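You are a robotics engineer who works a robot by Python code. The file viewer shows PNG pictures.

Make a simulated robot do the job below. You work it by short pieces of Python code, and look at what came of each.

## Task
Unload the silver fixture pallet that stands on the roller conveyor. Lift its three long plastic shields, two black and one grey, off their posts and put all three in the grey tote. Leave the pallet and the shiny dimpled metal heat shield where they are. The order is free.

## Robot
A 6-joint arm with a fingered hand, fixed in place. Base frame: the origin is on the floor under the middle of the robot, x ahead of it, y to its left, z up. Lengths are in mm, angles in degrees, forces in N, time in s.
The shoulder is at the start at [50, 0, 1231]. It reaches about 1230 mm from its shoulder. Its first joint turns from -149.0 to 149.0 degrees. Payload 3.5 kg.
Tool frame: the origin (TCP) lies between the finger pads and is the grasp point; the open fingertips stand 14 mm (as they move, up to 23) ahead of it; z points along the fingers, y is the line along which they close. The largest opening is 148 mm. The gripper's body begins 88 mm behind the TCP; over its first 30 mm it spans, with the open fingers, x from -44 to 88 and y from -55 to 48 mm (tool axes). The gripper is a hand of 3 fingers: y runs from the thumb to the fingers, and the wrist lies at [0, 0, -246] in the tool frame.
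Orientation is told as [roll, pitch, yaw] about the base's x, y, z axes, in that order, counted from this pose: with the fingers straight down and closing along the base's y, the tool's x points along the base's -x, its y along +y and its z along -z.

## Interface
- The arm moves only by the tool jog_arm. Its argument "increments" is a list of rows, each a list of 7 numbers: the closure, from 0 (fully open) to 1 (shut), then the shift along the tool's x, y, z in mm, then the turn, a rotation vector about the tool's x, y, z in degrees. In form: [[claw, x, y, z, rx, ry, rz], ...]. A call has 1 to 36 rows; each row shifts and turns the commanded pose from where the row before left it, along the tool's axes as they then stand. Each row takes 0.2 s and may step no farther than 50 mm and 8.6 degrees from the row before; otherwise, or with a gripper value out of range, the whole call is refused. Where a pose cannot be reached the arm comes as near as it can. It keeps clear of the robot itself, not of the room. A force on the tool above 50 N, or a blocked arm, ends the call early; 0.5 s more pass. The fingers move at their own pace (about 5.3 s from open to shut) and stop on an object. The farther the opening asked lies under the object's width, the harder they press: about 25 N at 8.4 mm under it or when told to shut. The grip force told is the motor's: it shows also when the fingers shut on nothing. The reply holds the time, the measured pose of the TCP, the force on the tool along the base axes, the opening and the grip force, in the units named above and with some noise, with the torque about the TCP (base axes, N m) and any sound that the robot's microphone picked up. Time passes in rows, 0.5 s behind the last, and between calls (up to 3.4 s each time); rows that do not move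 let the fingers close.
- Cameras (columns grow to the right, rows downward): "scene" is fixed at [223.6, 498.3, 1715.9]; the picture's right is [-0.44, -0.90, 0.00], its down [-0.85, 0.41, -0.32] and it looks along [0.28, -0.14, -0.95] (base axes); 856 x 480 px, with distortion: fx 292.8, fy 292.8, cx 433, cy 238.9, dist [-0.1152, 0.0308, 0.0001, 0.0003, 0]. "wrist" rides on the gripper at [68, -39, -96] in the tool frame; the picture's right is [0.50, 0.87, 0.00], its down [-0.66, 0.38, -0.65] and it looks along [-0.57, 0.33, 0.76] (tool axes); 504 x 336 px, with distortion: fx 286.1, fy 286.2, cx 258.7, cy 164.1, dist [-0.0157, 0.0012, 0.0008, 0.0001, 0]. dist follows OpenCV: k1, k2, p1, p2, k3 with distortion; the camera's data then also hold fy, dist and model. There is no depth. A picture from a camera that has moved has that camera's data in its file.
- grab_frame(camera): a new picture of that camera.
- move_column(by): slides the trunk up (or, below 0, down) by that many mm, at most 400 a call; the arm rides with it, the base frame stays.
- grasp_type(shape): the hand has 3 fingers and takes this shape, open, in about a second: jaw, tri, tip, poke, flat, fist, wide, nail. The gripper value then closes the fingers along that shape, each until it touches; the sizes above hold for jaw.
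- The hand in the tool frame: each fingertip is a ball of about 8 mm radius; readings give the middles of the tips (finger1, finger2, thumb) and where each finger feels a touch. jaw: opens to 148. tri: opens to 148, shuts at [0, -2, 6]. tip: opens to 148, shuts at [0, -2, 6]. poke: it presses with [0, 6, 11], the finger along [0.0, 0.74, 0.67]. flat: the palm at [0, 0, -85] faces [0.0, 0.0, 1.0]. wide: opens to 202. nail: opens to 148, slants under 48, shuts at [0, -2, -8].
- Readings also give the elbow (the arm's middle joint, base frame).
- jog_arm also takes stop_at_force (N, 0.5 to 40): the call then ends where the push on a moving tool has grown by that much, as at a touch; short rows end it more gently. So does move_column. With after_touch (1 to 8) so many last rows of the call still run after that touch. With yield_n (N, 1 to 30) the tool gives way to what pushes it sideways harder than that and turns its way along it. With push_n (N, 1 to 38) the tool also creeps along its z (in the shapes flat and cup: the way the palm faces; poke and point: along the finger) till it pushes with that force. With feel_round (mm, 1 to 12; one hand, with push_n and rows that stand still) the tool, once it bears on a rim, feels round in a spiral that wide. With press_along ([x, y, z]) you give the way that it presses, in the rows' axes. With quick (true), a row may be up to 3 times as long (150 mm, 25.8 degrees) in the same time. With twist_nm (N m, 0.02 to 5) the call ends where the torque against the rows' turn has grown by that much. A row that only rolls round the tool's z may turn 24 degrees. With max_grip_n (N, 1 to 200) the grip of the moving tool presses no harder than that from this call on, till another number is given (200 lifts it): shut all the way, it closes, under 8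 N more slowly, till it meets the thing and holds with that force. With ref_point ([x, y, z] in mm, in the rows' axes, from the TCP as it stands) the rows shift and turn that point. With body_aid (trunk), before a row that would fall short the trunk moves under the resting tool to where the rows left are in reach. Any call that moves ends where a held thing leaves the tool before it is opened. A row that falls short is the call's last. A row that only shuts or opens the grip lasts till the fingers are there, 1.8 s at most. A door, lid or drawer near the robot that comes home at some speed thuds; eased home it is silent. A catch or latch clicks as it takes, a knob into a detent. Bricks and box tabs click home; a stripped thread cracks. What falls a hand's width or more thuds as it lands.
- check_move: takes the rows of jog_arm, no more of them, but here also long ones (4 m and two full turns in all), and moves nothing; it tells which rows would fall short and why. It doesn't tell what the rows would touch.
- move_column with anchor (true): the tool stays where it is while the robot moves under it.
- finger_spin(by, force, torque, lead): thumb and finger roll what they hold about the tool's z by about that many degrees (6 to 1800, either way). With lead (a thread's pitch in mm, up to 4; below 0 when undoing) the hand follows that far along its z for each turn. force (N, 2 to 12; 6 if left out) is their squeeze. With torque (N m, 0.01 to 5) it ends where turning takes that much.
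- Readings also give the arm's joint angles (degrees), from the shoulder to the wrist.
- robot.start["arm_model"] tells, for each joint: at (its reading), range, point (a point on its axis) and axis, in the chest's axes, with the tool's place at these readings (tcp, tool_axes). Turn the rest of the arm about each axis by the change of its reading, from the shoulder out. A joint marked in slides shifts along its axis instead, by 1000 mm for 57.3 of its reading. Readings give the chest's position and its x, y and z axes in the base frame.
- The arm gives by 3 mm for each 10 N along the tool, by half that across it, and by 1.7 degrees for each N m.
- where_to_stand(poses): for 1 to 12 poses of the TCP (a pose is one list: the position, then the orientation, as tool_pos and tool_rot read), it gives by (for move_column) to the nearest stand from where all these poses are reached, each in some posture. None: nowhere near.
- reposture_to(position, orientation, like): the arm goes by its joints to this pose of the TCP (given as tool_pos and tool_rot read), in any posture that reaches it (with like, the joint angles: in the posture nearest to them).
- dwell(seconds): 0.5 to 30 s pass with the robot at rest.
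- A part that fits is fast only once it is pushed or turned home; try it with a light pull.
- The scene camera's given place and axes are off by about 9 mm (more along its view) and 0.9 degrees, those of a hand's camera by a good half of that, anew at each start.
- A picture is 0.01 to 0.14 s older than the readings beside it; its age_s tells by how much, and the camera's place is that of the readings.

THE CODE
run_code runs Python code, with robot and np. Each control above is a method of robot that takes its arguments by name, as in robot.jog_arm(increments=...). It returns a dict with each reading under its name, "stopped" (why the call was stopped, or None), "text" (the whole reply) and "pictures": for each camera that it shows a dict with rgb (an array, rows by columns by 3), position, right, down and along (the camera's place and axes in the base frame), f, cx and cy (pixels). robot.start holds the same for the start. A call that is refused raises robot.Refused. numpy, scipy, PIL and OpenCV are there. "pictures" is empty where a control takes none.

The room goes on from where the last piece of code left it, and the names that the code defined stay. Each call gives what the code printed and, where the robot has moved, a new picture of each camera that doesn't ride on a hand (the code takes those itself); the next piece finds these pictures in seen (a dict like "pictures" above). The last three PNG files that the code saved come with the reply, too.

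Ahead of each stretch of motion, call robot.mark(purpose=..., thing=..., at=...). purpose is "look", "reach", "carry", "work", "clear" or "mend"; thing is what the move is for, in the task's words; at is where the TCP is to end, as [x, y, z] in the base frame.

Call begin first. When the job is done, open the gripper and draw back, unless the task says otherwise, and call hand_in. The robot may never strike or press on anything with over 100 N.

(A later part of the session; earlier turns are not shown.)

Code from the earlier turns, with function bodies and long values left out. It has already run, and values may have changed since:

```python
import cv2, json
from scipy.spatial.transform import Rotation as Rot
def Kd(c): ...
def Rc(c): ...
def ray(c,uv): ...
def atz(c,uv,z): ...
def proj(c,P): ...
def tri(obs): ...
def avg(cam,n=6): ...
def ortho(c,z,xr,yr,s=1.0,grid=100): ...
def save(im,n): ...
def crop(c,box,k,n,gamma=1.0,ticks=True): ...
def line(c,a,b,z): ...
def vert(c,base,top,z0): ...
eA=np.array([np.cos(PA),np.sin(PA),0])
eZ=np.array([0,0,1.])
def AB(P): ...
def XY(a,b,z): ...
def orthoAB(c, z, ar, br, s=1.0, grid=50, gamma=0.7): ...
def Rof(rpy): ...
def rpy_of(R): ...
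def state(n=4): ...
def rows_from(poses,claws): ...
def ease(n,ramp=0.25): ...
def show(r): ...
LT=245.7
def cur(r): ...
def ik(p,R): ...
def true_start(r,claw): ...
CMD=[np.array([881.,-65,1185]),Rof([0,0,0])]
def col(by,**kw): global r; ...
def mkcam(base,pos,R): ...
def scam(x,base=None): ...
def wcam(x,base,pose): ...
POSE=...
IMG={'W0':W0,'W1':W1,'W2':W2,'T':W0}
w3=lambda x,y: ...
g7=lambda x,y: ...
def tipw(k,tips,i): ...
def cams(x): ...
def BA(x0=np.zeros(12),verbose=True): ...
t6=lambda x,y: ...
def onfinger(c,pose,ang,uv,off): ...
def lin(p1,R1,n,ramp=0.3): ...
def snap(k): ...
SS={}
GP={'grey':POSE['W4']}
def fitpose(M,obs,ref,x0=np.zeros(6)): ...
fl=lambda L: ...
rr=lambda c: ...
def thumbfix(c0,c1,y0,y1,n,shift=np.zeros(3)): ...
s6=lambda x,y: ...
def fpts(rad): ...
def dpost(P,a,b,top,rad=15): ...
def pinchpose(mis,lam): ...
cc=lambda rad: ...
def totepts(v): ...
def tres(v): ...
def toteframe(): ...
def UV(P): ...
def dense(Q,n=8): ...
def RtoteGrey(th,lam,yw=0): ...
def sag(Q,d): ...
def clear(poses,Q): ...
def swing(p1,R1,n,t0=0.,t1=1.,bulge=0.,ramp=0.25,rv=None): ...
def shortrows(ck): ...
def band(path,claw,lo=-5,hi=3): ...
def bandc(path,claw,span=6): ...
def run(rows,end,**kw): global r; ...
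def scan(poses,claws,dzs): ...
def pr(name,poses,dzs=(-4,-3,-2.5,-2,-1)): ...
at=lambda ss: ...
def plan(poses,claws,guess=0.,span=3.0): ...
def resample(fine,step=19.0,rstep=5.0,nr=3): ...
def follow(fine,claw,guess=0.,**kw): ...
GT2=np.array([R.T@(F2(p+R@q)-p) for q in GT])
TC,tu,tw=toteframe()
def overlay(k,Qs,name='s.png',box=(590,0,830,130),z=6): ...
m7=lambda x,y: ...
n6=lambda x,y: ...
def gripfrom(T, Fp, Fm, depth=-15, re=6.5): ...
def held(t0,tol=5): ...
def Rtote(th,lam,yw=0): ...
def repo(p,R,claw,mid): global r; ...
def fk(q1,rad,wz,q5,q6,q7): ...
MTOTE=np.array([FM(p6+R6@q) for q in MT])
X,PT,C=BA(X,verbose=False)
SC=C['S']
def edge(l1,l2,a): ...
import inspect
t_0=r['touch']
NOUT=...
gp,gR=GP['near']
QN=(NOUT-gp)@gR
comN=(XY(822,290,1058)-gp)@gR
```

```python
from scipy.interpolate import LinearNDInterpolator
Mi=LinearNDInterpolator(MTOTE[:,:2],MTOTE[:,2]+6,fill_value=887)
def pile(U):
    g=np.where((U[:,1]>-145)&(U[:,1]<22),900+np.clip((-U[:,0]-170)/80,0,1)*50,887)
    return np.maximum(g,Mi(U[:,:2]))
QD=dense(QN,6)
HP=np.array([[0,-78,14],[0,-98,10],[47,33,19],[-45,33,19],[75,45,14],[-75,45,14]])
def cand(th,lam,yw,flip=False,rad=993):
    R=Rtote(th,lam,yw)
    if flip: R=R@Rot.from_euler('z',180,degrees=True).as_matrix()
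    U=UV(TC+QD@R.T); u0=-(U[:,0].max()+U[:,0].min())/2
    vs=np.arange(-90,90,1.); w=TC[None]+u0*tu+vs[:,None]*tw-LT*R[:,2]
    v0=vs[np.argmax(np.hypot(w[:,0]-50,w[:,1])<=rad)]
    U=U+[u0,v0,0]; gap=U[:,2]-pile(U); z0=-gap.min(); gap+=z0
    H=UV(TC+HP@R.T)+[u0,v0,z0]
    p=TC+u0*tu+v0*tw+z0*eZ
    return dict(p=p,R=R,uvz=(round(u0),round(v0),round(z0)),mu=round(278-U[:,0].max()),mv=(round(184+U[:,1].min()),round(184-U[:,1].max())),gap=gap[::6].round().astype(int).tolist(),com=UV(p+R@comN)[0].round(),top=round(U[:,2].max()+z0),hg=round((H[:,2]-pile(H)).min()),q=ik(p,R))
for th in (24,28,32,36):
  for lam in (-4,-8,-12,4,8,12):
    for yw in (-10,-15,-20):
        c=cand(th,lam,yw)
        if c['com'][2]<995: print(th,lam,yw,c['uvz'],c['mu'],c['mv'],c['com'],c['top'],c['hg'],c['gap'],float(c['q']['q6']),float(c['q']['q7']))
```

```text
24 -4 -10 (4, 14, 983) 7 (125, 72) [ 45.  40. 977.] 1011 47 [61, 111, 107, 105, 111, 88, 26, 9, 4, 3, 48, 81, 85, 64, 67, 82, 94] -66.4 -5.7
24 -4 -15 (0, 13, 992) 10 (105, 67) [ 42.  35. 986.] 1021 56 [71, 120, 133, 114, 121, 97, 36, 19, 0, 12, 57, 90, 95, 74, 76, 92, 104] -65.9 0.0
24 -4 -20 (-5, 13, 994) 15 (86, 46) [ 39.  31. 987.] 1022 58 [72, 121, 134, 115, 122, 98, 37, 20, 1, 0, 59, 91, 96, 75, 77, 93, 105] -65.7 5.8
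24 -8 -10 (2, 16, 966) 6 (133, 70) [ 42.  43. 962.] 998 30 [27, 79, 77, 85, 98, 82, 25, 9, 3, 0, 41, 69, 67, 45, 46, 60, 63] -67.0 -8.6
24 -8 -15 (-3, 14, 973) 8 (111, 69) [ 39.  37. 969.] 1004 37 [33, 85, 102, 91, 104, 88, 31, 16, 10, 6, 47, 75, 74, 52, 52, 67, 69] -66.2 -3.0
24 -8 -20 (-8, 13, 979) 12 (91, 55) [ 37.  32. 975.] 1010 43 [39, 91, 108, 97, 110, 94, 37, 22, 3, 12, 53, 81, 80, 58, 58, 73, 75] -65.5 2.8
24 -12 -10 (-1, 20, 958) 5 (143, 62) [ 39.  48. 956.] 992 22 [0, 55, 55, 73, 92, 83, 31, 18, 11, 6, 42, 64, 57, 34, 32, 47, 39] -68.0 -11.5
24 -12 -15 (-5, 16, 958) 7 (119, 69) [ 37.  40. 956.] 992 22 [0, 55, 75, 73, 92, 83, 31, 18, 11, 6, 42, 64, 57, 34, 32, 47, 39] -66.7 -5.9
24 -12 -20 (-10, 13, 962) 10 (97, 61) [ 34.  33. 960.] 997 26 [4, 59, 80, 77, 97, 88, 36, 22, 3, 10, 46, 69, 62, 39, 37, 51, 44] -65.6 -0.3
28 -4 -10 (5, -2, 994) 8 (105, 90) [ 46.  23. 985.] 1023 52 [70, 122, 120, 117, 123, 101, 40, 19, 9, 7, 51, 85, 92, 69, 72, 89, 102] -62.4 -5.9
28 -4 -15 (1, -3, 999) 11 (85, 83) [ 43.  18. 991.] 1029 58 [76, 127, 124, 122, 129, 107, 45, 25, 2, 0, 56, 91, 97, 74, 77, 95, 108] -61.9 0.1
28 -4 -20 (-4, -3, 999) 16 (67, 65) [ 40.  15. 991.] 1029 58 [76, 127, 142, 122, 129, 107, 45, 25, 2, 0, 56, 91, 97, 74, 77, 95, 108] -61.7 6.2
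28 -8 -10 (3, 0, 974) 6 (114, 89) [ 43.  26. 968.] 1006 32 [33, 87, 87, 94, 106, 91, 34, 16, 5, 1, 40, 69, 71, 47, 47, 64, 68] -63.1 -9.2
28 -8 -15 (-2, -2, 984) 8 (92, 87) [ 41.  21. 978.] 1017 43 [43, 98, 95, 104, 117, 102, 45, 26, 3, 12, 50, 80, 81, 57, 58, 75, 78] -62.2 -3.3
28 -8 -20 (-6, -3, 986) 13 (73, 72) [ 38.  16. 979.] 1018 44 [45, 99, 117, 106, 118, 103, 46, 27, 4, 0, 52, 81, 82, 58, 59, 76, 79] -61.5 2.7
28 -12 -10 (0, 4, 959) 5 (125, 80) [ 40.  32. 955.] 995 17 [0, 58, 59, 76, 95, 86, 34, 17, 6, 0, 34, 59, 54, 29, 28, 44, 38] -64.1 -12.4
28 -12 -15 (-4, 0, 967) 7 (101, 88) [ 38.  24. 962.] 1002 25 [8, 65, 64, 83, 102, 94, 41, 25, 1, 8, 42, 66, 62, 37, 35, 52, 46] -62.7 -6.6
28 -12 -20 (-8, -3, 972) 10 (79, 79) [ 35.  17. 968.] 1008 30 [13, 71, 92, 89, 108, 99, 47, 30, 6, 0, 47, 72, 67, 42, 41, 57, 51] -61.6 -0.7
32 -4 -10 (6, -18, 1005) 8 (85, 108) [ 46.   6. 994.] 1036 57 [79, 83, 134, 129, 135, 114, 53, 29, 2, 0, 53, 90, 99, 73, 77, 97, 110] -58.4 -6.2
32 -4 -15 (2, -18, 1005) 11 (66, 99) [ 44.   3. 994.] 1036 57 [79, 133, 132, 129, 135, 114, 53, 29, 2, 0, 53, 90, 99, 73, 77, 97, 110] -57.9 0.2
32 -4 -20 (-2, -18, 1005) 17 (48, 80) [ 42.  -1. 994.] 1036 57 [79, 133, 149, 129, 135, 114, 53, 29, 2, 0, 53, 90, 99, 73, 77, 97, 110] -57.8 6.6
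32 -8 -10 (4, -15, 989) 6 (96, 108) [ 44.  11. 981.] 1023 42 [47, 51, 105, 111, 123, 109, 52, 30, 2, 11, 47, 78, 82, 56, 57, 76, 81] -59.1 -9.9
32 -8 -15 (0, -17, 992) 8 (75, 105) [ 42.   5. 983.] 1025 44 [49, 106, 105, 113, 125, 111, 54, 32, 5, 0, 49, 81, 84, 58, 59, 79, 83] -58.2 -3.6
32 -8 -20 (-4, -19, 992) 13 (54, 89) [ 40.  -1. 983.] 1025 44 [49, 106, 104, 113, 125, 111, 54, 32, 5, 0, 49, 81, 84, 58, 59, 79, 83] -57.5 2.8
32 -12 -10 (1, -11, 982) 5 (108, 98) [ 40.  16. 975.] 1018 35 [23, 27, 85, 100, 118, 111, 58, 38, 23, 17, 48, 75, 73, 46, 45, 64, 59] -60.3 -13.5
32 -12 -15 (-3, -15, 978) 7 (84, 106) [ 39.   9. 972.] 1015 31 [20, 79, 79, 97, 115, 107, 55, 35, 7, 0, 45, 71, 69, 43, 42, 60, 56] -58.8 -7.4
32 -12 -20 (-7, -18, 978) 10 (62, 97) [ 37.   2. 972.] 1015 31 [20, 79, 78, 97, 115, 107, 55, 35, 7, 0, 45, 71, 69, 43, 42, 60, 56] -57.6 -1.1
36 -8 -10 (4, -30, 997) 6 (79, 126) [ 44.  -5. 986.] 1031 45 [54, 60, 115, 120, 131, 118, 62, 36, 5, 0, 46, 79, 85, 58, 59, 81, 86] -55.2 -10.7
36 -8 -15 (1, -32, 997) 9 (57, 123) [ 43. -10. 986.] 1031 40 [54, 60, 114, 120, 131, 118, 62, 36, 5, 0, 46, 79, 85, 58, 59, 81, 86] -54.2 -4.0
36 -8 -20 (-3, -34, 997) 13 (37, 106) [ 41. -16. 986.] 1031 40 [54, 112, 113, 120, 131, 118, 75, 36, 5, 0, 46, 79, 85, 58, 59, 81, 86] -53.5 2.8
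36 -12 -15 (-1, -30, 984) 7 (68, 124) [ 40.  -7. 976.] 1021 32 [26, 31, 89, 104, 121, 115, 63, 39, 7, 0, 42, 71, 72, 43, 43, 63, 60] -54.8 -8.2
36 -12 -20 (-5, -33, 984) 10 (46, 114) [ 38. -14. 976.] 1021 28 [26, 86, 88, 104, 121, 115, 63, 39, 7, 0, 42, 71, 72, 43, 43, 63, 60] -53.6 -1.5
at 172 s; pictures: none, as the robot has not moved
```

```python
for th in (20,22,24,26):
  for lam in (-8,-11,-14):
    for yw in (-22,-25,-28):
        c=cand(th,lam,yw)
        print(th,lam,yw,c['uvz'],c['mu'],c['mv'],c['com'],c['top'],c['hg'],c['gap'],float(c['q']['q6']),float(c['q']['q7']))
c=cand(25,-11,-25)
qa=np.array(list(ik(*CMD).values())); qb=np.array(list(c['q'].values())); qb[2]=qa[2]
print(qa,qb)
path=[fk(*(qa+(qb-qa)*t)) for t in np.linspace(0,1,21)]
for (p,R),cl in zip(path,clear(path,QD)):
    P=p+QD@R.T; A=np.array([AB(x) for x in P])
    print(np.round(AB(p)),cl,'zmin',P[:,2].min().round(),'amax',A[np.argmax(A[:,0])].round())
```

```text
20 -8 -22 (-11, 29, 970) 14 (103, 26) [ 34.  47. 969.] 1001 40 [32, 82, 97, 100, 101, 83, 27, 15, 0, 11, 54, 79, 76, 56, 55, 68, 69] -69.3 5.0
20 -8 -25 (-14, 29, 972) 18 (92, 13) [ 32.  45. 970.] 1002 42 [34, 84, 99, 102, 102, 85, 29, 17, 2, 13, 56, 81, 77, 58, 57, 70, 71] -69.0 8.3
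20 -8 -28 (-17, 28, 973) 23 (80, 2) [ 29.  41. 971.] 1003 43 [34, 84, 100, 103, 103, 86, 29, 18, 3, 0, 56, 82, 78, 58, 58, 70, 72] -68.8 11.6
20 -11 -22 (-13, 28, 958) 13 (105, 33) [ 32.  47. 958.] 991 28 [6, 57, 76, 85, 91, 79, 26, 16, 1, 9, 48, 70, 62, 41, 39, 52, 45] -69.2 3.0
20 -11 -25 (-16, 27, 961) 17 (93, 21) [ 30.  43. 961.] 994 31 [9, 60, 79, 88, 94, 82, 29, 19, 4, 12, 52, 73, 65, 44, 42, 55, 48] -68.7 6.3
20 -11 -28 (-19, 27, 962) 21 (82, 8) [ 28.  41. 962.] 994 32 [10, 61, 80, 89, 94, 83, 30, 20, 5, 0, 52, 74, 66, 45, 43, 55, 49] -68.3 9.6
20 -14 -22 (-15, 29, 966) 12 (109, 38) [ 30.  49. 967.] 1001 36 [0, 54, 75, 91, 101, 95, 46, 37, 35, 28, 64, 81, 69, 47, 43, 56, 42] -69.2 1.0
20 -14 -25 (-17, 27, 966) 16 (96, 27) [ 28.  44. 967.] 1001 36 [0, 54, 75, 91, 101, 95, 46, 37, 22, 28, 64, 81, 69, 47, 43, 56, 42] -68.6 4.3
20 -14 -28 (-20, 25, 966) 20 (83, 16) [ 26.  40. 967.] 1001 36 [0, 54, 75, 91, 101, 95, 46, 37, 22, 15, 64, 81, 69, 47, 43, 56, 42] -68.0 7.6
22 -8 -22 (-10, 21, 975) 15 (93, 36) [ 35.  39. 972.] 1006 42 [36, 87, 103, 93, 106, 89, 32, 19, 2, 12, 54, 81, 78, 57, 57, 71, 73] -67.3 5.0
22 -8 -25 (-13, 20, 976) 19 (82, 24) [ 33.  35. 973.] 1007 43 [37, 88, 104, 94, 107, 90, 33, 20, 3, 0, 55, 82, 79, 58, 58, 72, 74] -67.0 8.4
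22 -8 -28 (-16, 20, 976) 23 (71, 11) [ 30.  33. 973.] 1007 43 [37, 88, 104, 107, 107, 90, 33, 20, 3, 0, 55, 82, 79, 58, 58, 72, 74] -66.8 11.8
22 -11 -22 (-12, 20, 963) 13 (96, 43) [ 33.  39. 962.] 996 30 [10, 63, 82, 78, 96, 85, 32, 20, 2, 11, 49, 72, 65, 43, 41, 55, 49] -67.2 2.9
22 -11 -25 (-15, 19, 965) 17 (84, 31) [ 31.  35. 964.] 999 32 [13, 65, 85, 80, 99, 87, 34, 22, 5, 0, 51, 74, 67, 46, 44, 57, 51] -66.7 6.3
22 -11 -28 (-18, 18, 965) 21 (72, 19) [ 29.  32. 964.] 999 32 [13, 65, 85, 80, 99, 87, 34, 22, 5, 0, 51, 74, 67, 46, 44, 57, 51] -66.3 9.7
22 -14 -22 (-14, 20, 966) 12 (99, 49) [ 30.  40. 967.] 1002 33 [0, 55, 77, 79, 102, 96, 47, 36, 19, 25, 59, 78, 67, 45, 41, 54, 41] -67.2 0.7
22 -14 -25 (-17, 18, 966) 16 (86, 38) [ 29.  35. 967.] 1002 33 [0, 55, 77, 79, 102, 96, 47, 36, 19, 12, 59, 78, 67, 45, 41, 54, 41] -66.6 4.1
22 -14 -28 (-19, 17, 966) 20 (74, 27) [ 27.  32. 967.] 1002 33 [0, 55, 77, 79, 102, 96, 47, 36, 19, 12, 59, 78, 67, 45, 41, 54, 41] -66.0 7.5
24 -8 -22 (-9, 12, 979) 15 (83, 47) [ 35.  30. 975.] 1011 43 [40, 92, 109, 98, 111, 95, 38, 22, 3, 0, 54, 82, 80, 58, 59, 73, 76] -65.3 5.1
24 -8 -25 (-12, 12, 979) 19 (72, 34) [ 33.  27. 975.] 1011 43 [40, 92, 109, 98, 111, 95, 38, 22, 3, 0, 54, 82, 80, 58, 59, 73, 76] -65.0 8.5
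24 -8 -28 (-15, 12, 979) 24 (62, 21) [ 31.  25. 975.] 1011 43 [40, 92, 109, 98, 111, 95, 38, 22, 3, 0, 54, 82, 80, 58, 59, 73, 76] -64.9 12.0
24 -11 -22 (-11, 12, 969) 13 (87, 53) [ 33.  31. 966.] 1003 33 [15, 70, 89, 85, 103, 92, 38, 25, 5, 0, 50, 74, 69, 46, 44, 59, 54] -65.2 2.8
24 -11 -25 (-14, 11, 969) 17 (75, 41) [ 32.  27. 966.] 1003 33 [15, 70, 89, 85, 103, 92, 38, 25, 5, 0, 50, 74, 69, 46, 44, 59, 54] -64.7 6.3
24 -11 -28 (-17, 10, 969) 21 (63, 29) [ 30.  24. 966.] 1003 33 [15, 70, 89, 85, 103, 92, 38, 25, 5, 0, 50, 74, 69, 46, 44, 59, 54] -64.4 9.8
24 -14 -22 (-13, 12, 967) 12 (91, 58) [ 31.  32. 966.] 1003 31 [0, 56, 79, 80, 103, 97, 47, 35, 16, 22, 55, 75, 65, 42, 39, 53, 40] -65.2 0.5
24 -14 -25 (-16, 10, 967) 16 (78, 49) [ 30.  27. 966.] 1003 31 [0, 56, 79, 80, 103, 97, 47, 35, 16, 9, 55, 75, 65, 42, 39, 53, 40] -64.6 4.0
24 -14 -28 (-18, 9, 967) 20 (66, 37) [ 28.  24. 966.] 1003 31 [0, 56, 79, 80, 103, 97, 47, 35, 16, 9, 55, 75, 65, 42, 39, 53, 40] -64.0 7.4
26 -8 -22 (-9, 4, 983) 15 (74, 56) [ 36.  22. 977.] 1015 44 [42, 95, 113, 102, 115, 99, 42, 25, 4, 0, 53, 82, 81, 58, 59, 75, 78] -63.3 5.1
26 -8 -25 (-11, 4, 983) 19 (63, 43) [ 34.  19. 977.] 1015 44 [42, 95, 113, 102, 115, 99, 42, 25, 4, 0, 53, 82, 81, 58, 59, 75, 78] -63.1 8.7
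26 -8 -28 (-14, 4, 983) 24 (52, 30) [ 32.  17. 977.] 1015 44 [42, 95, 113, 102, 115, 99, 42, 25, 4, 0, 53, 82, 81, 58, 59, 75, 78] -62.9 12.3
26 -11 -22 (-10, 4, 972) 13 (78, 62) [ 34.  23. 968.] 1006 33 [18, 74, 94, 89, 106, 96, 42, 27, 5, 0, 49, 74, 70, 46, 45, 60, 56] -63.2 2.7
26 -11 -25 (-13, 3, 972) 17 (66, 51) [ 32.  19. 968.] 1006 33 [18, 74, 94, 89, 106, 96, 42, 27, 5, 0, 49, 74, 70, 46, 45, 60, 56] -62.7 6.3
26 -11 -28 (-15, 2, 972) 21 (54, 39) [ 31.  16. 968.] 1006 33 [18, 74, 94, 89, 106, 96, 42, 27, 5, 0, 49, 74, 70, 46, 45, 60, 56] -62.4 9.8
26 -14 -22 (-12, 4, 967) 12 (82, 68) [ 32.  24. 965.] 1004 28 [0, 57, 80, 81, 104, 98, 48, 34, 13, 5, 51, 72, 63, 39, 36, 51, 40] -63.3 0.3
26 -14 -25 (-15, 2, 967) 15 (69, 59) [ 30.  19. 965.] 1004 28 [0, 57, 80, 81, 104, 98, 48, 34, 13, 5, 51, 72, 63, 39, 36, 51, 40] -62.6 3.8
26 -14 -28 (-17, 1, 967) 20 (57, 47) [ 29.  16. 965.] 1004 28 [0, 57, 80, 81, 104, 98, 48, 34, 13, 5, 51, 72, 63, 39, 36, 51, 40] -62.1 7.4
[ -66.9  911.2 1447.1    9.   -93.1  -64. ] [  56.5  992.5 1447.1    7.2  -63.7    6.2]
[ 860.  320. 1205.] (135, None, 623) zmin 1152.0 amax [1139.  258. 1167.]
[ 903.  232. 1204.] (105, None, 638) zmin 1147.0 amax [1168.  123. 1171.]
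[ 938.  138. 1204.] (118, None, 654) zmin 1142.0 amax [1180.  -15. 1175.]
[ 961.   40. 1204.] (131, None, 672) zmin 1138.0 amax [1174. -152. 1178.]
[ 974.  -61. 1204.] (88, None, 692) zmin 1134.0 amax [1153. -220. 1219.]
[ 976. -164. 1205.] (63, None, 712) zmin 1130.0 amax [1125. -351. 1222.]
[ 967. -268. 1205.] (96, None, 734) zmin 1127.0 amax [1081. -478. 1224.]
[ 946. -371. 1206.] (65, None, 757) zmin 1125.0 amax [1025. -533. 1233.]
[ 914. -473. 1207.] (72, None, 781) zmin 1123.0 amax [ 963. -646. 1235.]
[ 870. -571. 1208.] (26, None, 806) zmin 1122.0 amax [ 915. -410. 1199.]
[ 815. -665. 1209.] (38, None, 827) zmin 1121.0 amax [ 891. -448. 1138.]
[ 749. -753. 1210.] (117, None, 844) zmin 1121.0 amax [ 862. -552. 1140.]
[ 674. -834. 1212.] (208, None, 862) zmin 1122.0 amax [ 821. -656. 1144.]
[ 589. -907. 1213.] (303, None, 880) zmin 1124.0 amax [ 765. -757. 1148.]
[ 496. -971. 1215.] (402, None, 899) zmin 1127.0 amax [ 696. -853. 1153.]
[  395. -1025.  1217.] (503, 134, 919) zmin 1130.0 amax [ 618. -883. 1145.]
[  288. -1068.  1219.] (600, 131, 939) zmin 1134.0 amax [ 533. -966. 1151.]
[  176. -1099.  1221.] (688, 127, 959) zmin 1139.0 amax [  436. -1041.  1158.]
[   61. -1118.  1223.] (778, 123, 979) zmin 1144.0 amax [  328. -1105.  1165.]
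[  -57. -1124.  1226.] (870, 114, 997) zmin 1151.0 amax [  216. -1096.  1155.]
[ -177. -1117.  1229.] (952, 108, 1006) zmin 1158.0 amax [   99. -1136.  1163.]
at 172 s; pictures: none, as the robot has not moved
```

```python
c=cand(25,-11,-27); print(c['uvz'],c['mu'],c['mv'],c['q'])
qb=np.array(list(c['q'].values())); qb[2]=qa[2]
for rad in (740,800,860):
  for q5 in (0,8):
    for q6 in (-90,-96,-84):
        qm=(qa+qb)/2; qm[1]=rad; qm[3]=q5; qm[4]=q6
        path=[fk(*(qa+(qm-qa)*t)) for t in np.linspace(0,1,21)]+[fk(*(qm+(qb-qm)*t)) for t in np.linspace(0,1,21)]
        cl=clear(path,QD); P=np.concatenate([p+QD@R.T for p,R in path])
        print(rad,q5,q6,min(x[0] for x in cl),min(x[1] for x in cl if x[1] is not None),min(x[2] for x in cl),'zmin',P[:,2].min().round(),'amax',(P@eA).max().round())
```

```text
(-15, 6, 970) 20 (62, 38) {'q1': np.float64(56.3), 'rad': np.float64(993.0), 'wz': np.float64(1189.0), 'q5': np.float64(6.2), 'q6': np.float64(-63.5), 'q7': np.float64(8.6)}
740 0 -90 53 102 552 zmin 1116.0 amax 1143.0
740 0 -96 65 102 522 zmin 1122.0 amax 1142.0
740 0 -84 39 103 585 zmin 1107.0 amax 1146.0
740 8 -90 70 104 563 zmin 1136.0 amax 1143.0
740 8 -96 57 104 533 zmin 1139.0 amax 1141.0
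740 8 -84 68 105 593 zmin 1131.0 amax 1145.0
800 0 -90 60 102 602 zmin 1116.0 amax 1149.0
800 0 -96 73 102 580 zmin 1122.0 amax 1146.0
800 0 -84 43 103 617 zmin 1107.0 amax 1152.0
800 8 -90 77 104 607 zmin 1136.0 amax 1148.0
800 8 -96 73 104 589 zmin 1139.0 amax 1145.0
800 8 -84 57 105 618 zmin 1131.0 amax 1151.0
860 0 -90 43 102 622 zmin 1116.0 amax 1156.0
860 0 -96 74 102 615 zmin 1122.0 amax 1152.0
860 0 -84 13 103 623 zmin 1107.0 amax 1160.0
860 8 -90 53 104 623 zmin 1136.0 amax 1154.0
860 8 -96 73 104 617 zmin 1139.0 amax 1151.0
860 8 -84 39 105 623 zmin 1131.0 amax 1158.0
at 172 s; pictures: none, as the robot has not moved
```

```python
qm=(qa+qb)/2; qm[1]=800; qm[3]=8; qm[4]=-90
robot.mark(purpose='carry',thing='wide black shield',at=[float(x) for x in c['p']])
pm,Rm=fk(*qm); print(rpy_of(Rm))
repo(pm,Rm,0.58,0)
print(held(t_0,3))
snap('N6')
```

```text
[  3.73778107   7.07814647 -56.76874716]
(np.float64(-0.909090909090909), np.float64(5.090909090909092)) {'q1': np.float64(-5.3), 'rad': np.float64(800.0), 'wz': np.float64(1447.7), 'q5': np.float64(8.0), 'q6': np.float64(-90.0), 'q7': np.float64(-27.7)}
time_s: 175.9
tool_pos: [844.1, 107.3, 1205.0]
tool_rot: [3.7, 7.1, -56.8]
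wrist_force: [-0.1, 1.4, -2.7]
ft_torque: [-0.01, -0.14, 0.01]
opening: 120.5
gripper_force: 13.6
shape: wide
fingertips: [[47.0, 33.1, 10.5], [-45.1, 32.4, 10.3], [-0.3, -70.0, 6.3]]
touch: [[53.0, 29.6, -14.9], [-53.1, 28.5, -15.1], [-1.1, -62.2, -21.1]]
joint angles: [-5.3, 0.0, 10.3, 10.3, 8.0, -90.0, -27.7]
elbow: [746.4, 63.6, 1449.1]
trunk travel left (down, up): [-964.0, 6.0]
chest position: [0.7, -0.2, 1448.5]
chest axes: [[1.0, 0.0, -0.0004], [0.0, 1.0, -0.0001], [0.0004, 0.0001, 1.0]]
True
at 176 s; pictures: scene, w.png
```

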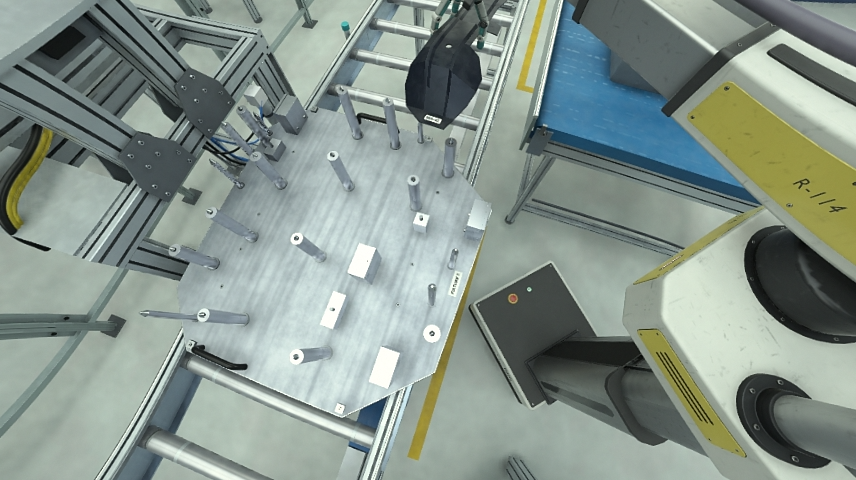

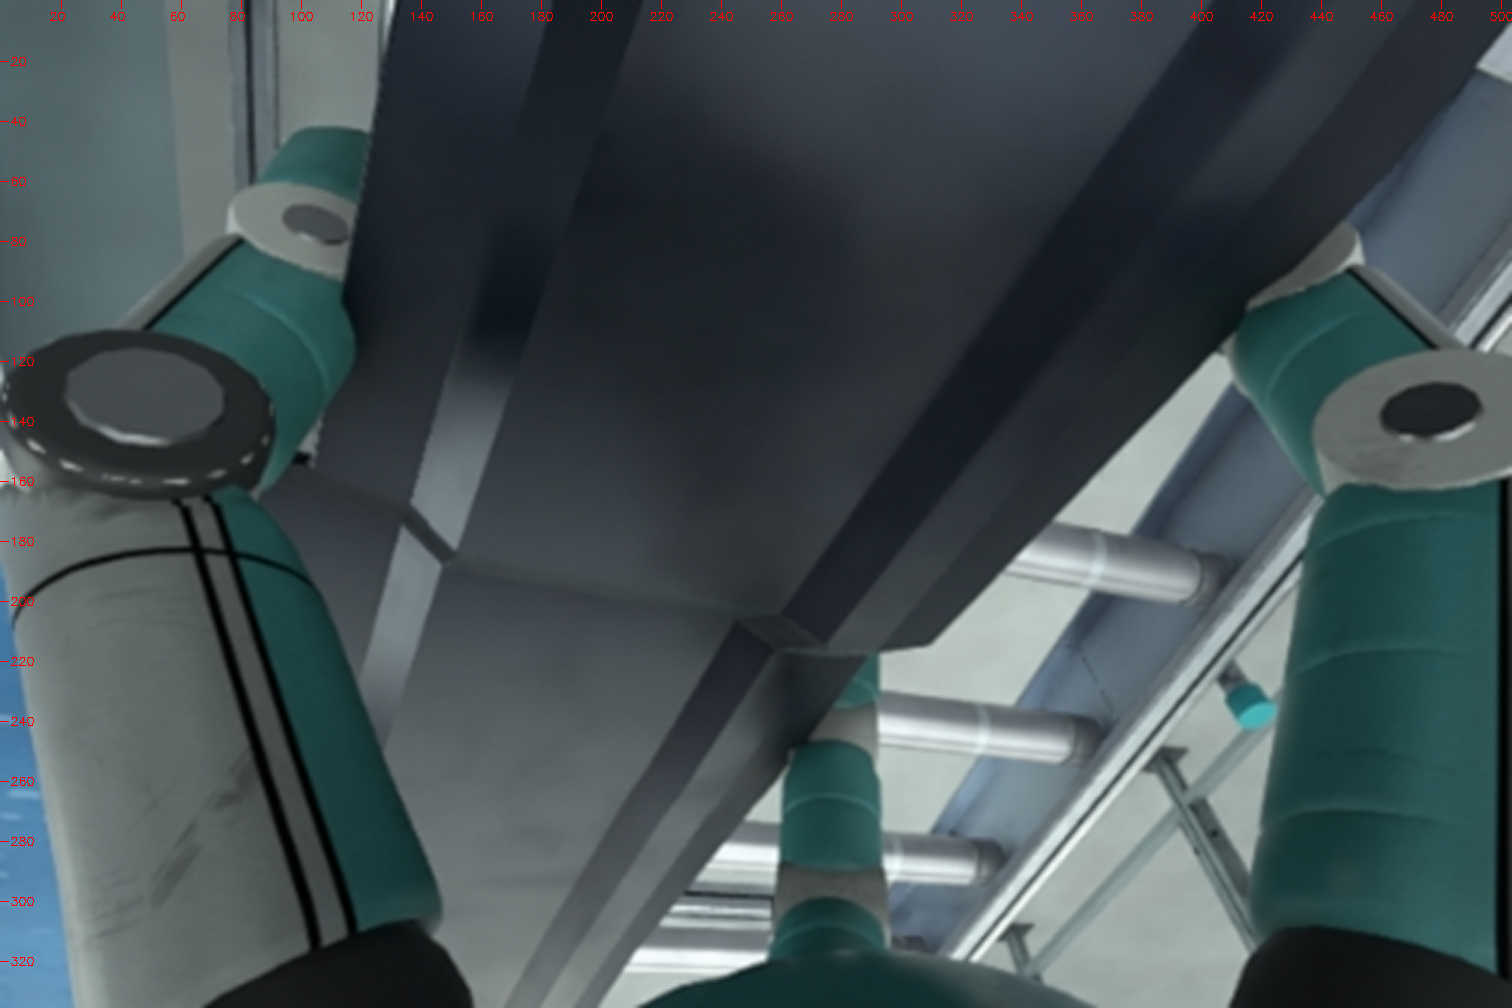

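```python
print(list(SS.keys()))
def ov2(k,P,box,z,name):
    im=SS[k]['rgb'].copy(); im=(255*(im/255.)**0.7).astype(np.uint8)
    big=cv2.resize(im[box[1]:box[3],box[0]:box[2]],None,fx=z,fy=z,interpolation=cv2.INTER_CUBIC)
    for i,u in enumerate((proj(SC,P)-box[:2]+.5)*z):
        cv2.circle(big,(int(u[0]),int(u[1])),3,(255,0,0),-1); cv2.putText(big,str(i),(int(u[0])+5,int(u[1])),0,.5,(255,0,0),1)
    save(big,name)
k0=[k for k in SS if k.startswith('W')][0]; print(k0)
ov2(k0,NOUT,(280,310,410,410),10,'a.png')
ov2('N5',POSE['N5'][0]+QN@POSE['N5'][1].T,(260,330,390,430),10,'b.png')
ov2('N6',POSE['N6'][0]+QN@POSE['N6'][1].T,(385,35,515,135),10,'c.png')
```

```text
['W3', 'W4', 'W5', 'W6', 'W7', 'W8', 'W9', 'W10', 'W11', 'W12', 'W13', 'W14', 'W15', 'W16', 'W17', 'W18', 'W19', 'W20', 'W21', 'W22', 'M1', 'M2', 'M3', 'M4', 'M5', 'M6', 'M7', 'M8', 'N1', 'N2', 'N3', 'N3b', 'N4', 'N5', 'N6']
W3
at 176 s; pictures: a.png, b.png, c.png
```

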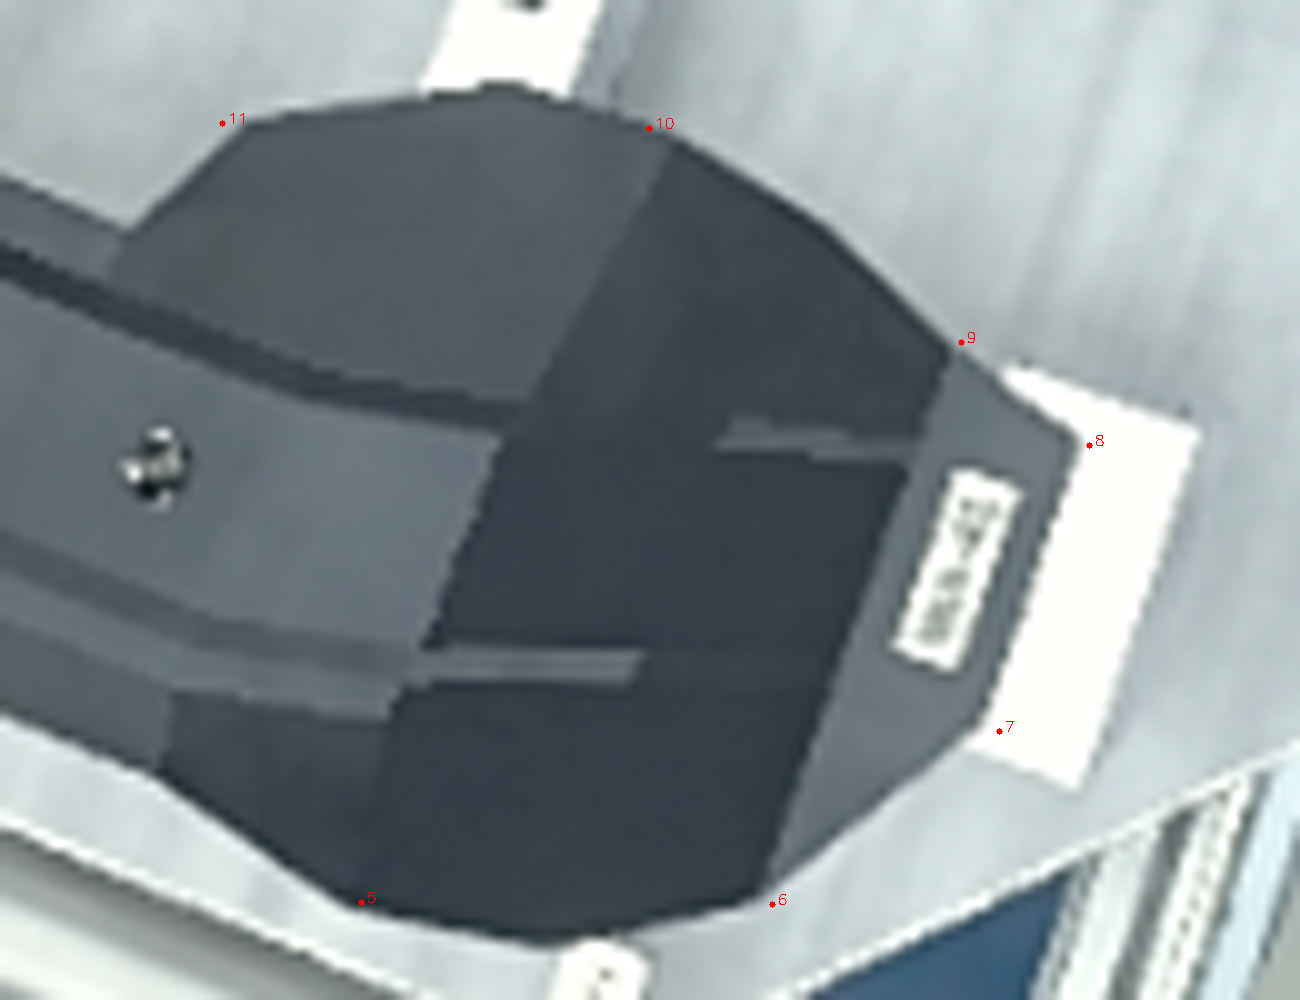

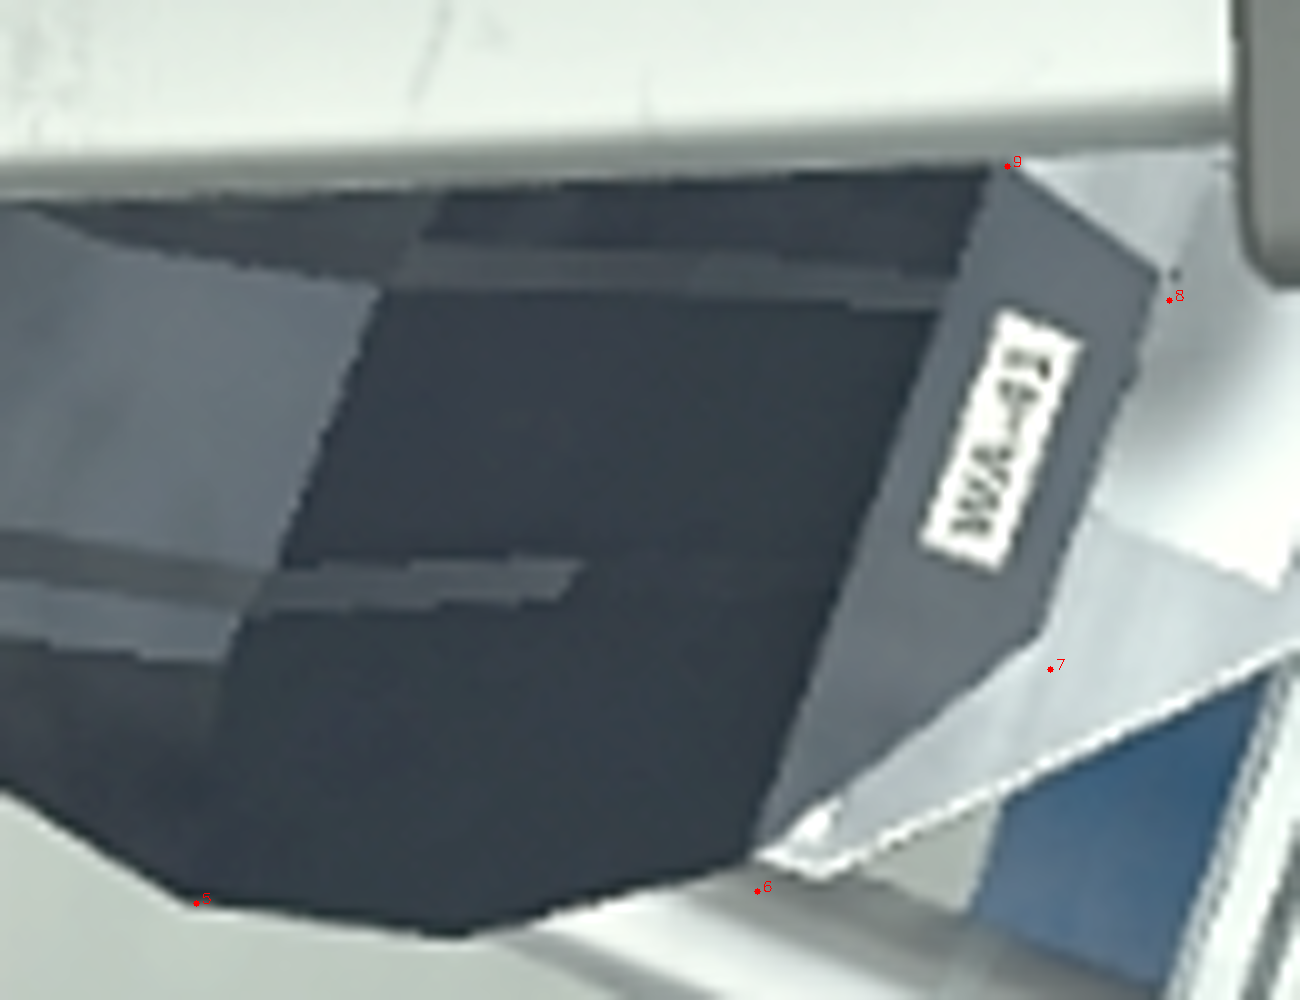

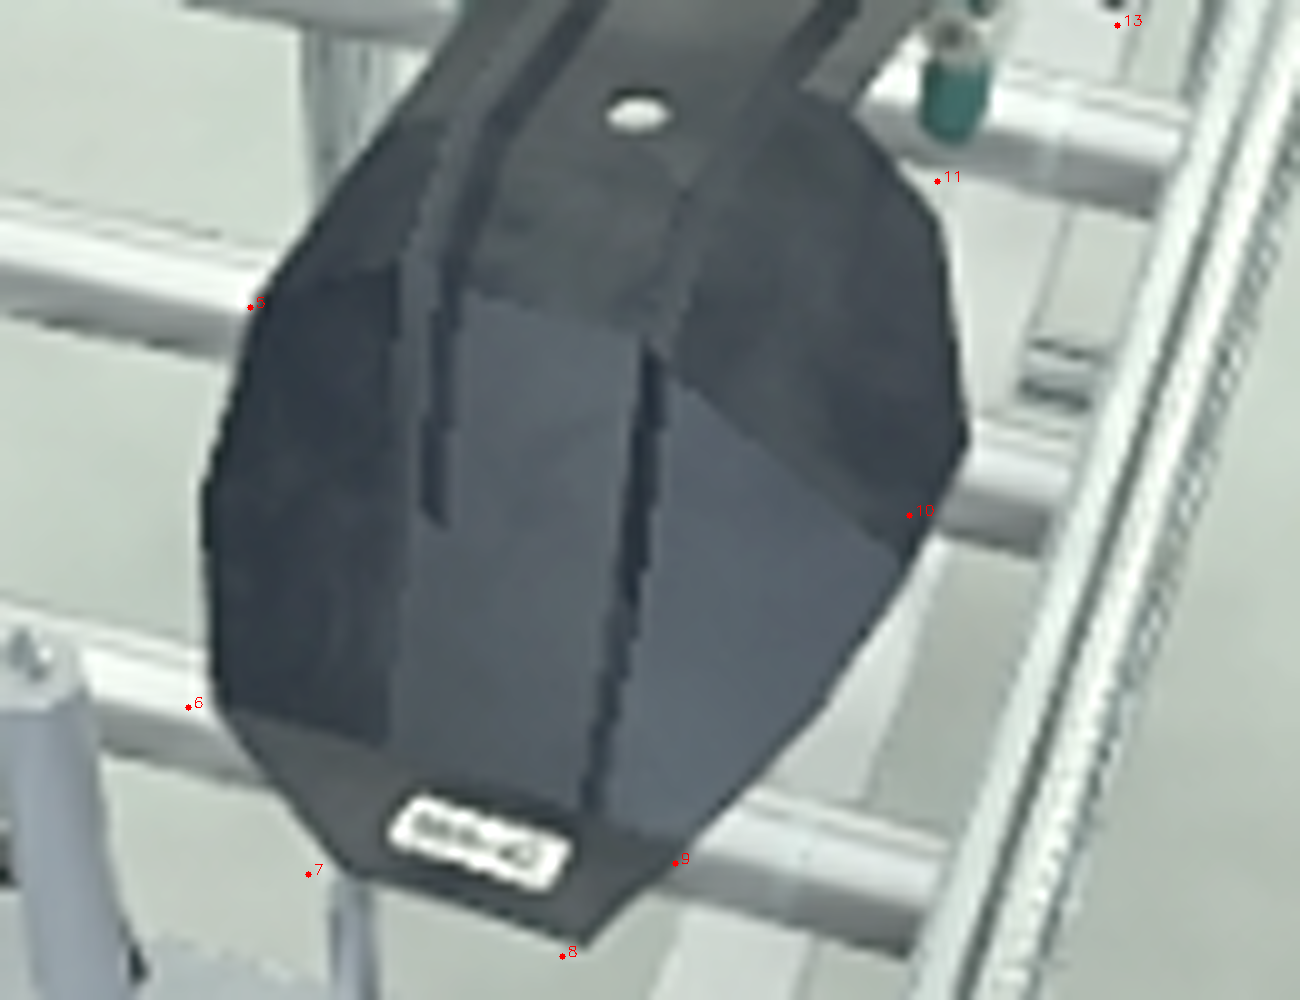

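```python
def sc_tool(pose):
    p,R=pose; d=dict(SC); d['position']=(np.array(SC['position'])-p)@R
    for k in ('right','down','along'): d[k]=np.array(SC[k])@R
    return d
px=lambda x,y,b:np.array([x/10+b[0]-.5,y/10+b[1]-.5])
bA,bB,bC=(280,310),(260,330),(385,35)
obs={5:((355,908),(195,905),(258,300)),6:((765,892),(750,858),(218,705)),7:((982,722),(1040,635),(350,872)),8:((1080,437),(1162,272),(585,948)),9:((950,350),(995,158),(690,848)),10:((672,140),None,(912,562)),11:((245,125),None,(938,220))}
QN2=QN.copy()
for i,(a,b,cc_) in obs.items():
    o=[(sc_tool(POSE['N6']),px(*cc_,bC))]+([(sc_tool(POSE['N5']),px(*b,bB))] if b else [(sc_tool(GP['near']),px(*a,bA))])
    P,res=tri(o); print(i,QN[i].round(),P.round(),res); QN2[i]=P
QD=dense(QN2,6)
for th in (23,25,27):
  for lam in (-9,-12):
    for yw in (-24,-27):
        c=cand(th,lam,yw)
        print(th,lam,yw,c['uvz'],c['mu'],c['mv'],c['com'],c['top'],c['hg'],c['gap'])
```

```text
5 [162.  34.  21.] [164.  32.  18.] [array([-0.4, -0.1]), array([ 0.1, -0.6])]
6 [226.   8.  81.] [222.   3.  80.] [array([-0.3, -0.1]), array([ 0. , -0.5])]
7 [258. -45.  79.] [253. -51.  78.] [array([-0.8, -0.1]), array([ 0. , -1.2])]
8 [ 252. -109.   71.] [ 250. -113.   67.] [array([0., 0.]), array([0., 0.])]
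9 [ 216. -118.   65.] [ 214. -119.   61.] [array([-0.3, -0. ]), array([ 0. , -0.4])]
10 [ 149. -130.    5.] [ 149. -132.   16.] [array([-0.8, -0. ]), array([ 0. , -0.8])]
11 [ 71. -93. -20.] [ 71. -95. -11.] [array([-0.2, -0. ]), array([ 0. , -0.2])]
23 -9 -24 (-12, 16, 971) 17 (87, 35) [ 33.  33. 968.] 1003 37 [27, 79, 97, 88, 103, 91, 31, 17, 2, 0, 39, 67, 73, 51, 51, 65, 64]
23 -9 -27 (-15, 15, 971) 21 (76, 23) [ 31.  29. 968.] 1003 37 [27, 79, 97, 88, 103, 91, 31, 17, 2, 0, 39, 67, 73, 51, 51, 65, 64]
23 -12 -24 (-13, 15, 960) 16 (90, 42) [ 32.  32. 959.] 995 26 [3, 57, 77, 75, 95, 88, 32, 19, 3, 0, 35, 59, 61, 39, 36, 50, 42]
23 -12 -27 (-16, 14, 960) 20 (78, 31) [ 30.  29. 959.] 995 26 [3, 57, 77, 75, 95, 88, 32, 19, 3, 0, 35, 59, 61, 39, 36, 50, 42]
25 -9 -24 (-11, 8, 975) 17 (78, 45) [ 34.  24. 970.] 1007 37 [30, 83, 101, 93, 107, 96, 35, 19, 2, 0, 38, 67, 74, 51, 51, 66, 66]
25 -9 -27 (-14, 7, 975) 22 (67, 33) [ 32.  21. 970.] 1007 37 [30, 83, 101, 93, 107, 96, 35, 19, 2, 0, 38, 67, 74, 51, 51, 66, 66]
25 -12 -24 (-13, 7, 964) 15 (81, 53) [ 32.  24. 962.] 999 27 [6, 61, 82, 80, 99, 93, 36, 21, 4, 0, 35, 60, 62, 39, 37, 52, 45]
25 -12 -27 (-15, 6, 964) 20 (69, 41) [ 31.  21. 962.] 999 27 [6, 61, 82, 80, 99, 93, 36, 21, 4, 0, 35, 60, 62, 39, 37, 52, 45]
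27 -9 -24 (-10, 0, 978) 17 (69, 55) [ 35.  16. 973.] 1011 38 [33, 87, 106, 97, 111, 100, 39, 21, 2, 0, 37, 67, 75, 51, 51, 68, 68]
27 -9 -27 (-13, 0, 978) 22 (59, 42) [ 33.  14. 973.] 1011 38 [33, 87, 106, 97, 111, 100, 39, 21, 2, 0, 37, 67, 75, 51, 51, 68, 68]
27 -12 -24 (-12, -1, 967) 15 (72, 62) [ 33.  16. 964.] 1003 27 [9, 66, 87, 84, 103, 97, 40, 23, 4, 0, 34, 60, 64, 39, 38, 54, 47]
27 -12 -27 (-14, -2, 967) 19 (61, 51) [ 32.  13. 964.] 1003 27 [9, 66, 87, 84, 103, 97, 40, 23, 4, 0, 34, 60, 64, 39, 38, 54, 47]
at 176 s; pictures: none, as the robot has not moved
```

```python
c=cand(25,-11,-26.5); print(c['uvz'],c['mu'],c['mv'],c['gap'])
robot.mark(purpose='carry',thing='wide black shield',at=[float(x) for x in c['p']])
repo(c['p'],c['R'],0.58,-90)
print(held(t_0,3))
snap('N7')
P=POSE['N7'][0]+QN2@POSE['N7'][1].T; print(UV(P).round(), UV(POSE['N7'][0]))
```

```text
(-14, 7, 967) 19 (71, 40) [14, 69, 89, 84, 102, 94, 36, 20, 3, 0, 36, 62, 66, 43, 42, 57, 52]
(np.float64(-0.9090909090909087), np.float64(4.363636363636364)) {'q1': np.float64(56.3), 'rad': np.float64(992.0), 'wz': np.float64(1447.7), 'q5': np.float64(6.4), 'q6': np.float64(-63.5), 'q7': np.float64(8.0)}
time_s: 180.1
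tool_pos: [681.6, -903.7, 1230.0]
tool_rot: [25.3, 9.9, -153.4]
wrist_force: [1.0, -0.2, -2.1]
ft_torque: [-0.12, 0.02, 0.04]
opening: 120.5
gripper_force: 14.0
shape: wide
fingertips: [[45.7, 33.9, 9.8], [-45.1, 32.4, 10.3], [-0.3, -70.0, 6.3]]
touch: [[53.1, 28.3, -14.9], [-53.1, 30.1, -14.5], [-0.1, -62.1, -21.2]]
joint angles: [56.4, 0.0, 15.8, 15.8, 6.4, -63.6, 7.9]
elbow: [545.2, -744.5, 1447.8]
trunk travel left (down, up): [-964.0, 6.0]
chest position: [0.5, -0.3, 1448.9]
chest axes: [[1.0, 0.0, -0.0004], [0.0, 1.0, 0.0002], [0.0004, -0.0002, 1.0]]
True
[[-259.  143. 1164.]
 [-236.   95. 1218.]
 [-189.   56. 1238.]
 [ -70.    9. 1246.]
 [  24.  -29. 1264.]
 [ 122.  -87. 1256.]
 [ 187. -113. 1198.]
 [ 237.  -79. 1183.]
 [ 259.  -24. 1166.]
 [ 229.   -2. 1162.]
 [ 175.   52. 1185.]
 [  89.   63. 1212.]
 [  -7.   71. 1216.]
 [  -7.  104. 1193.]
 [ -45.  114. 1191.]
 [ -65.   88. 1206.]
 [-210.  140. 1202.]] [[ -14.15354301    6.57342686 1230.        ]]
at 180 s; pictures: scene, w.png
```

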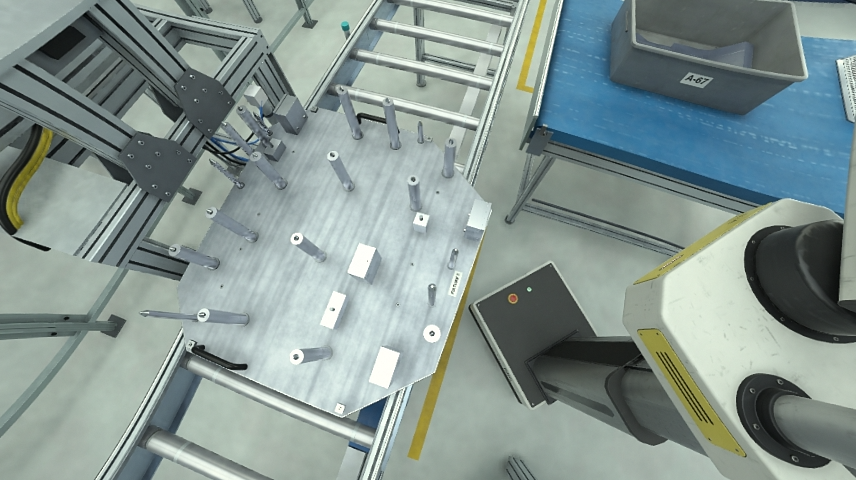

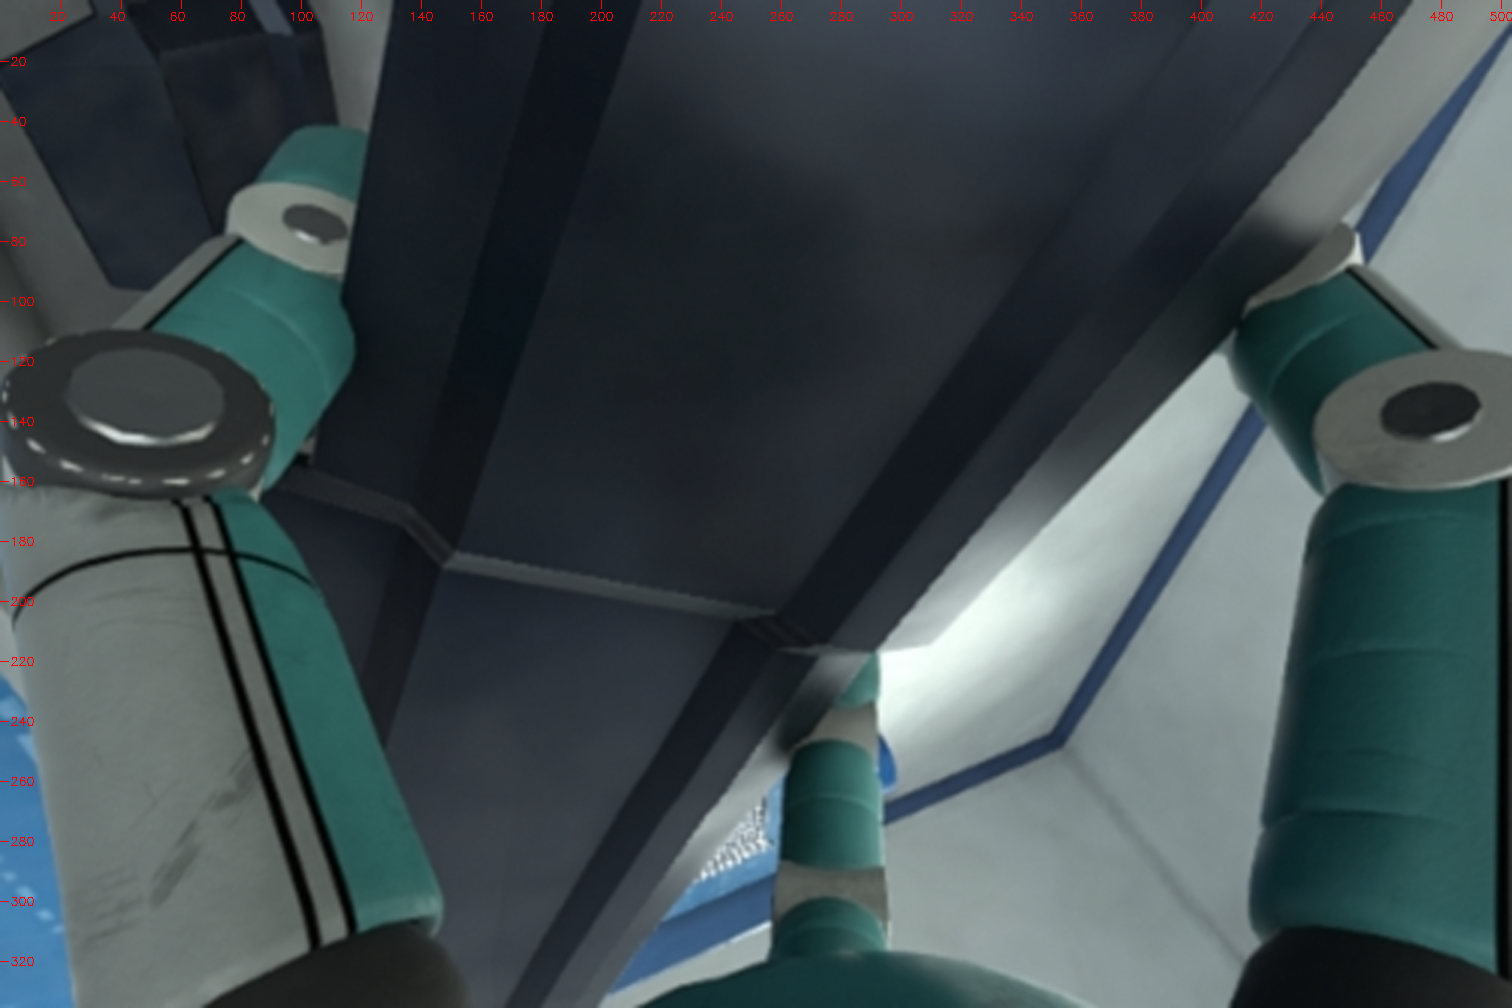

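```python
col(-100)
snap('N8')
P=POSE['N8'][0]+QN2@POSE['N8'][1].T; Pr=P.copy(); Pr[:,2]=1050
overlay('N8',[P[[0,1,7,8,9]],Pr[[0,7,8]]])
```

```text
time_s: 181.7
tool_pos: [680.8, -903.4, 1130.0]
tool_rot: [25.5, 9.8, -153.5]
wrist_force: [0.2, -0.2, -2.1]
ft_torque: [-0.11, 0.07, -0.02]
opening: 120.5
gripper_force: 14.1
shape: wide
fingertips: [[45.7, 33.9, 9.8], [-45.1, 32.4, 10.3], [-0.3, -70.0, 6.3]]
touch: [[53.2, 29.3, -15.2], [-52.2, 28.3, -14.2], [-0.3, -61.2, -21.6]]
joint angles: [56.3, 0.0, 15.8, 15.8, 6.4, -63.5, 7.9]
elbow: [540.9, -740.1, 1350.1]
trunk travel left (down, up): [-864.0, 106.0]
chest position: [0.4, -0.4, 1349.4]
chest axes: [[1.0, 0.0, -0.0001], [0.0, 1.0, 0.0003], [0.0001, -0.0003, 1.0]]
at 182 s; pictures: scene, w.png, s.png
```

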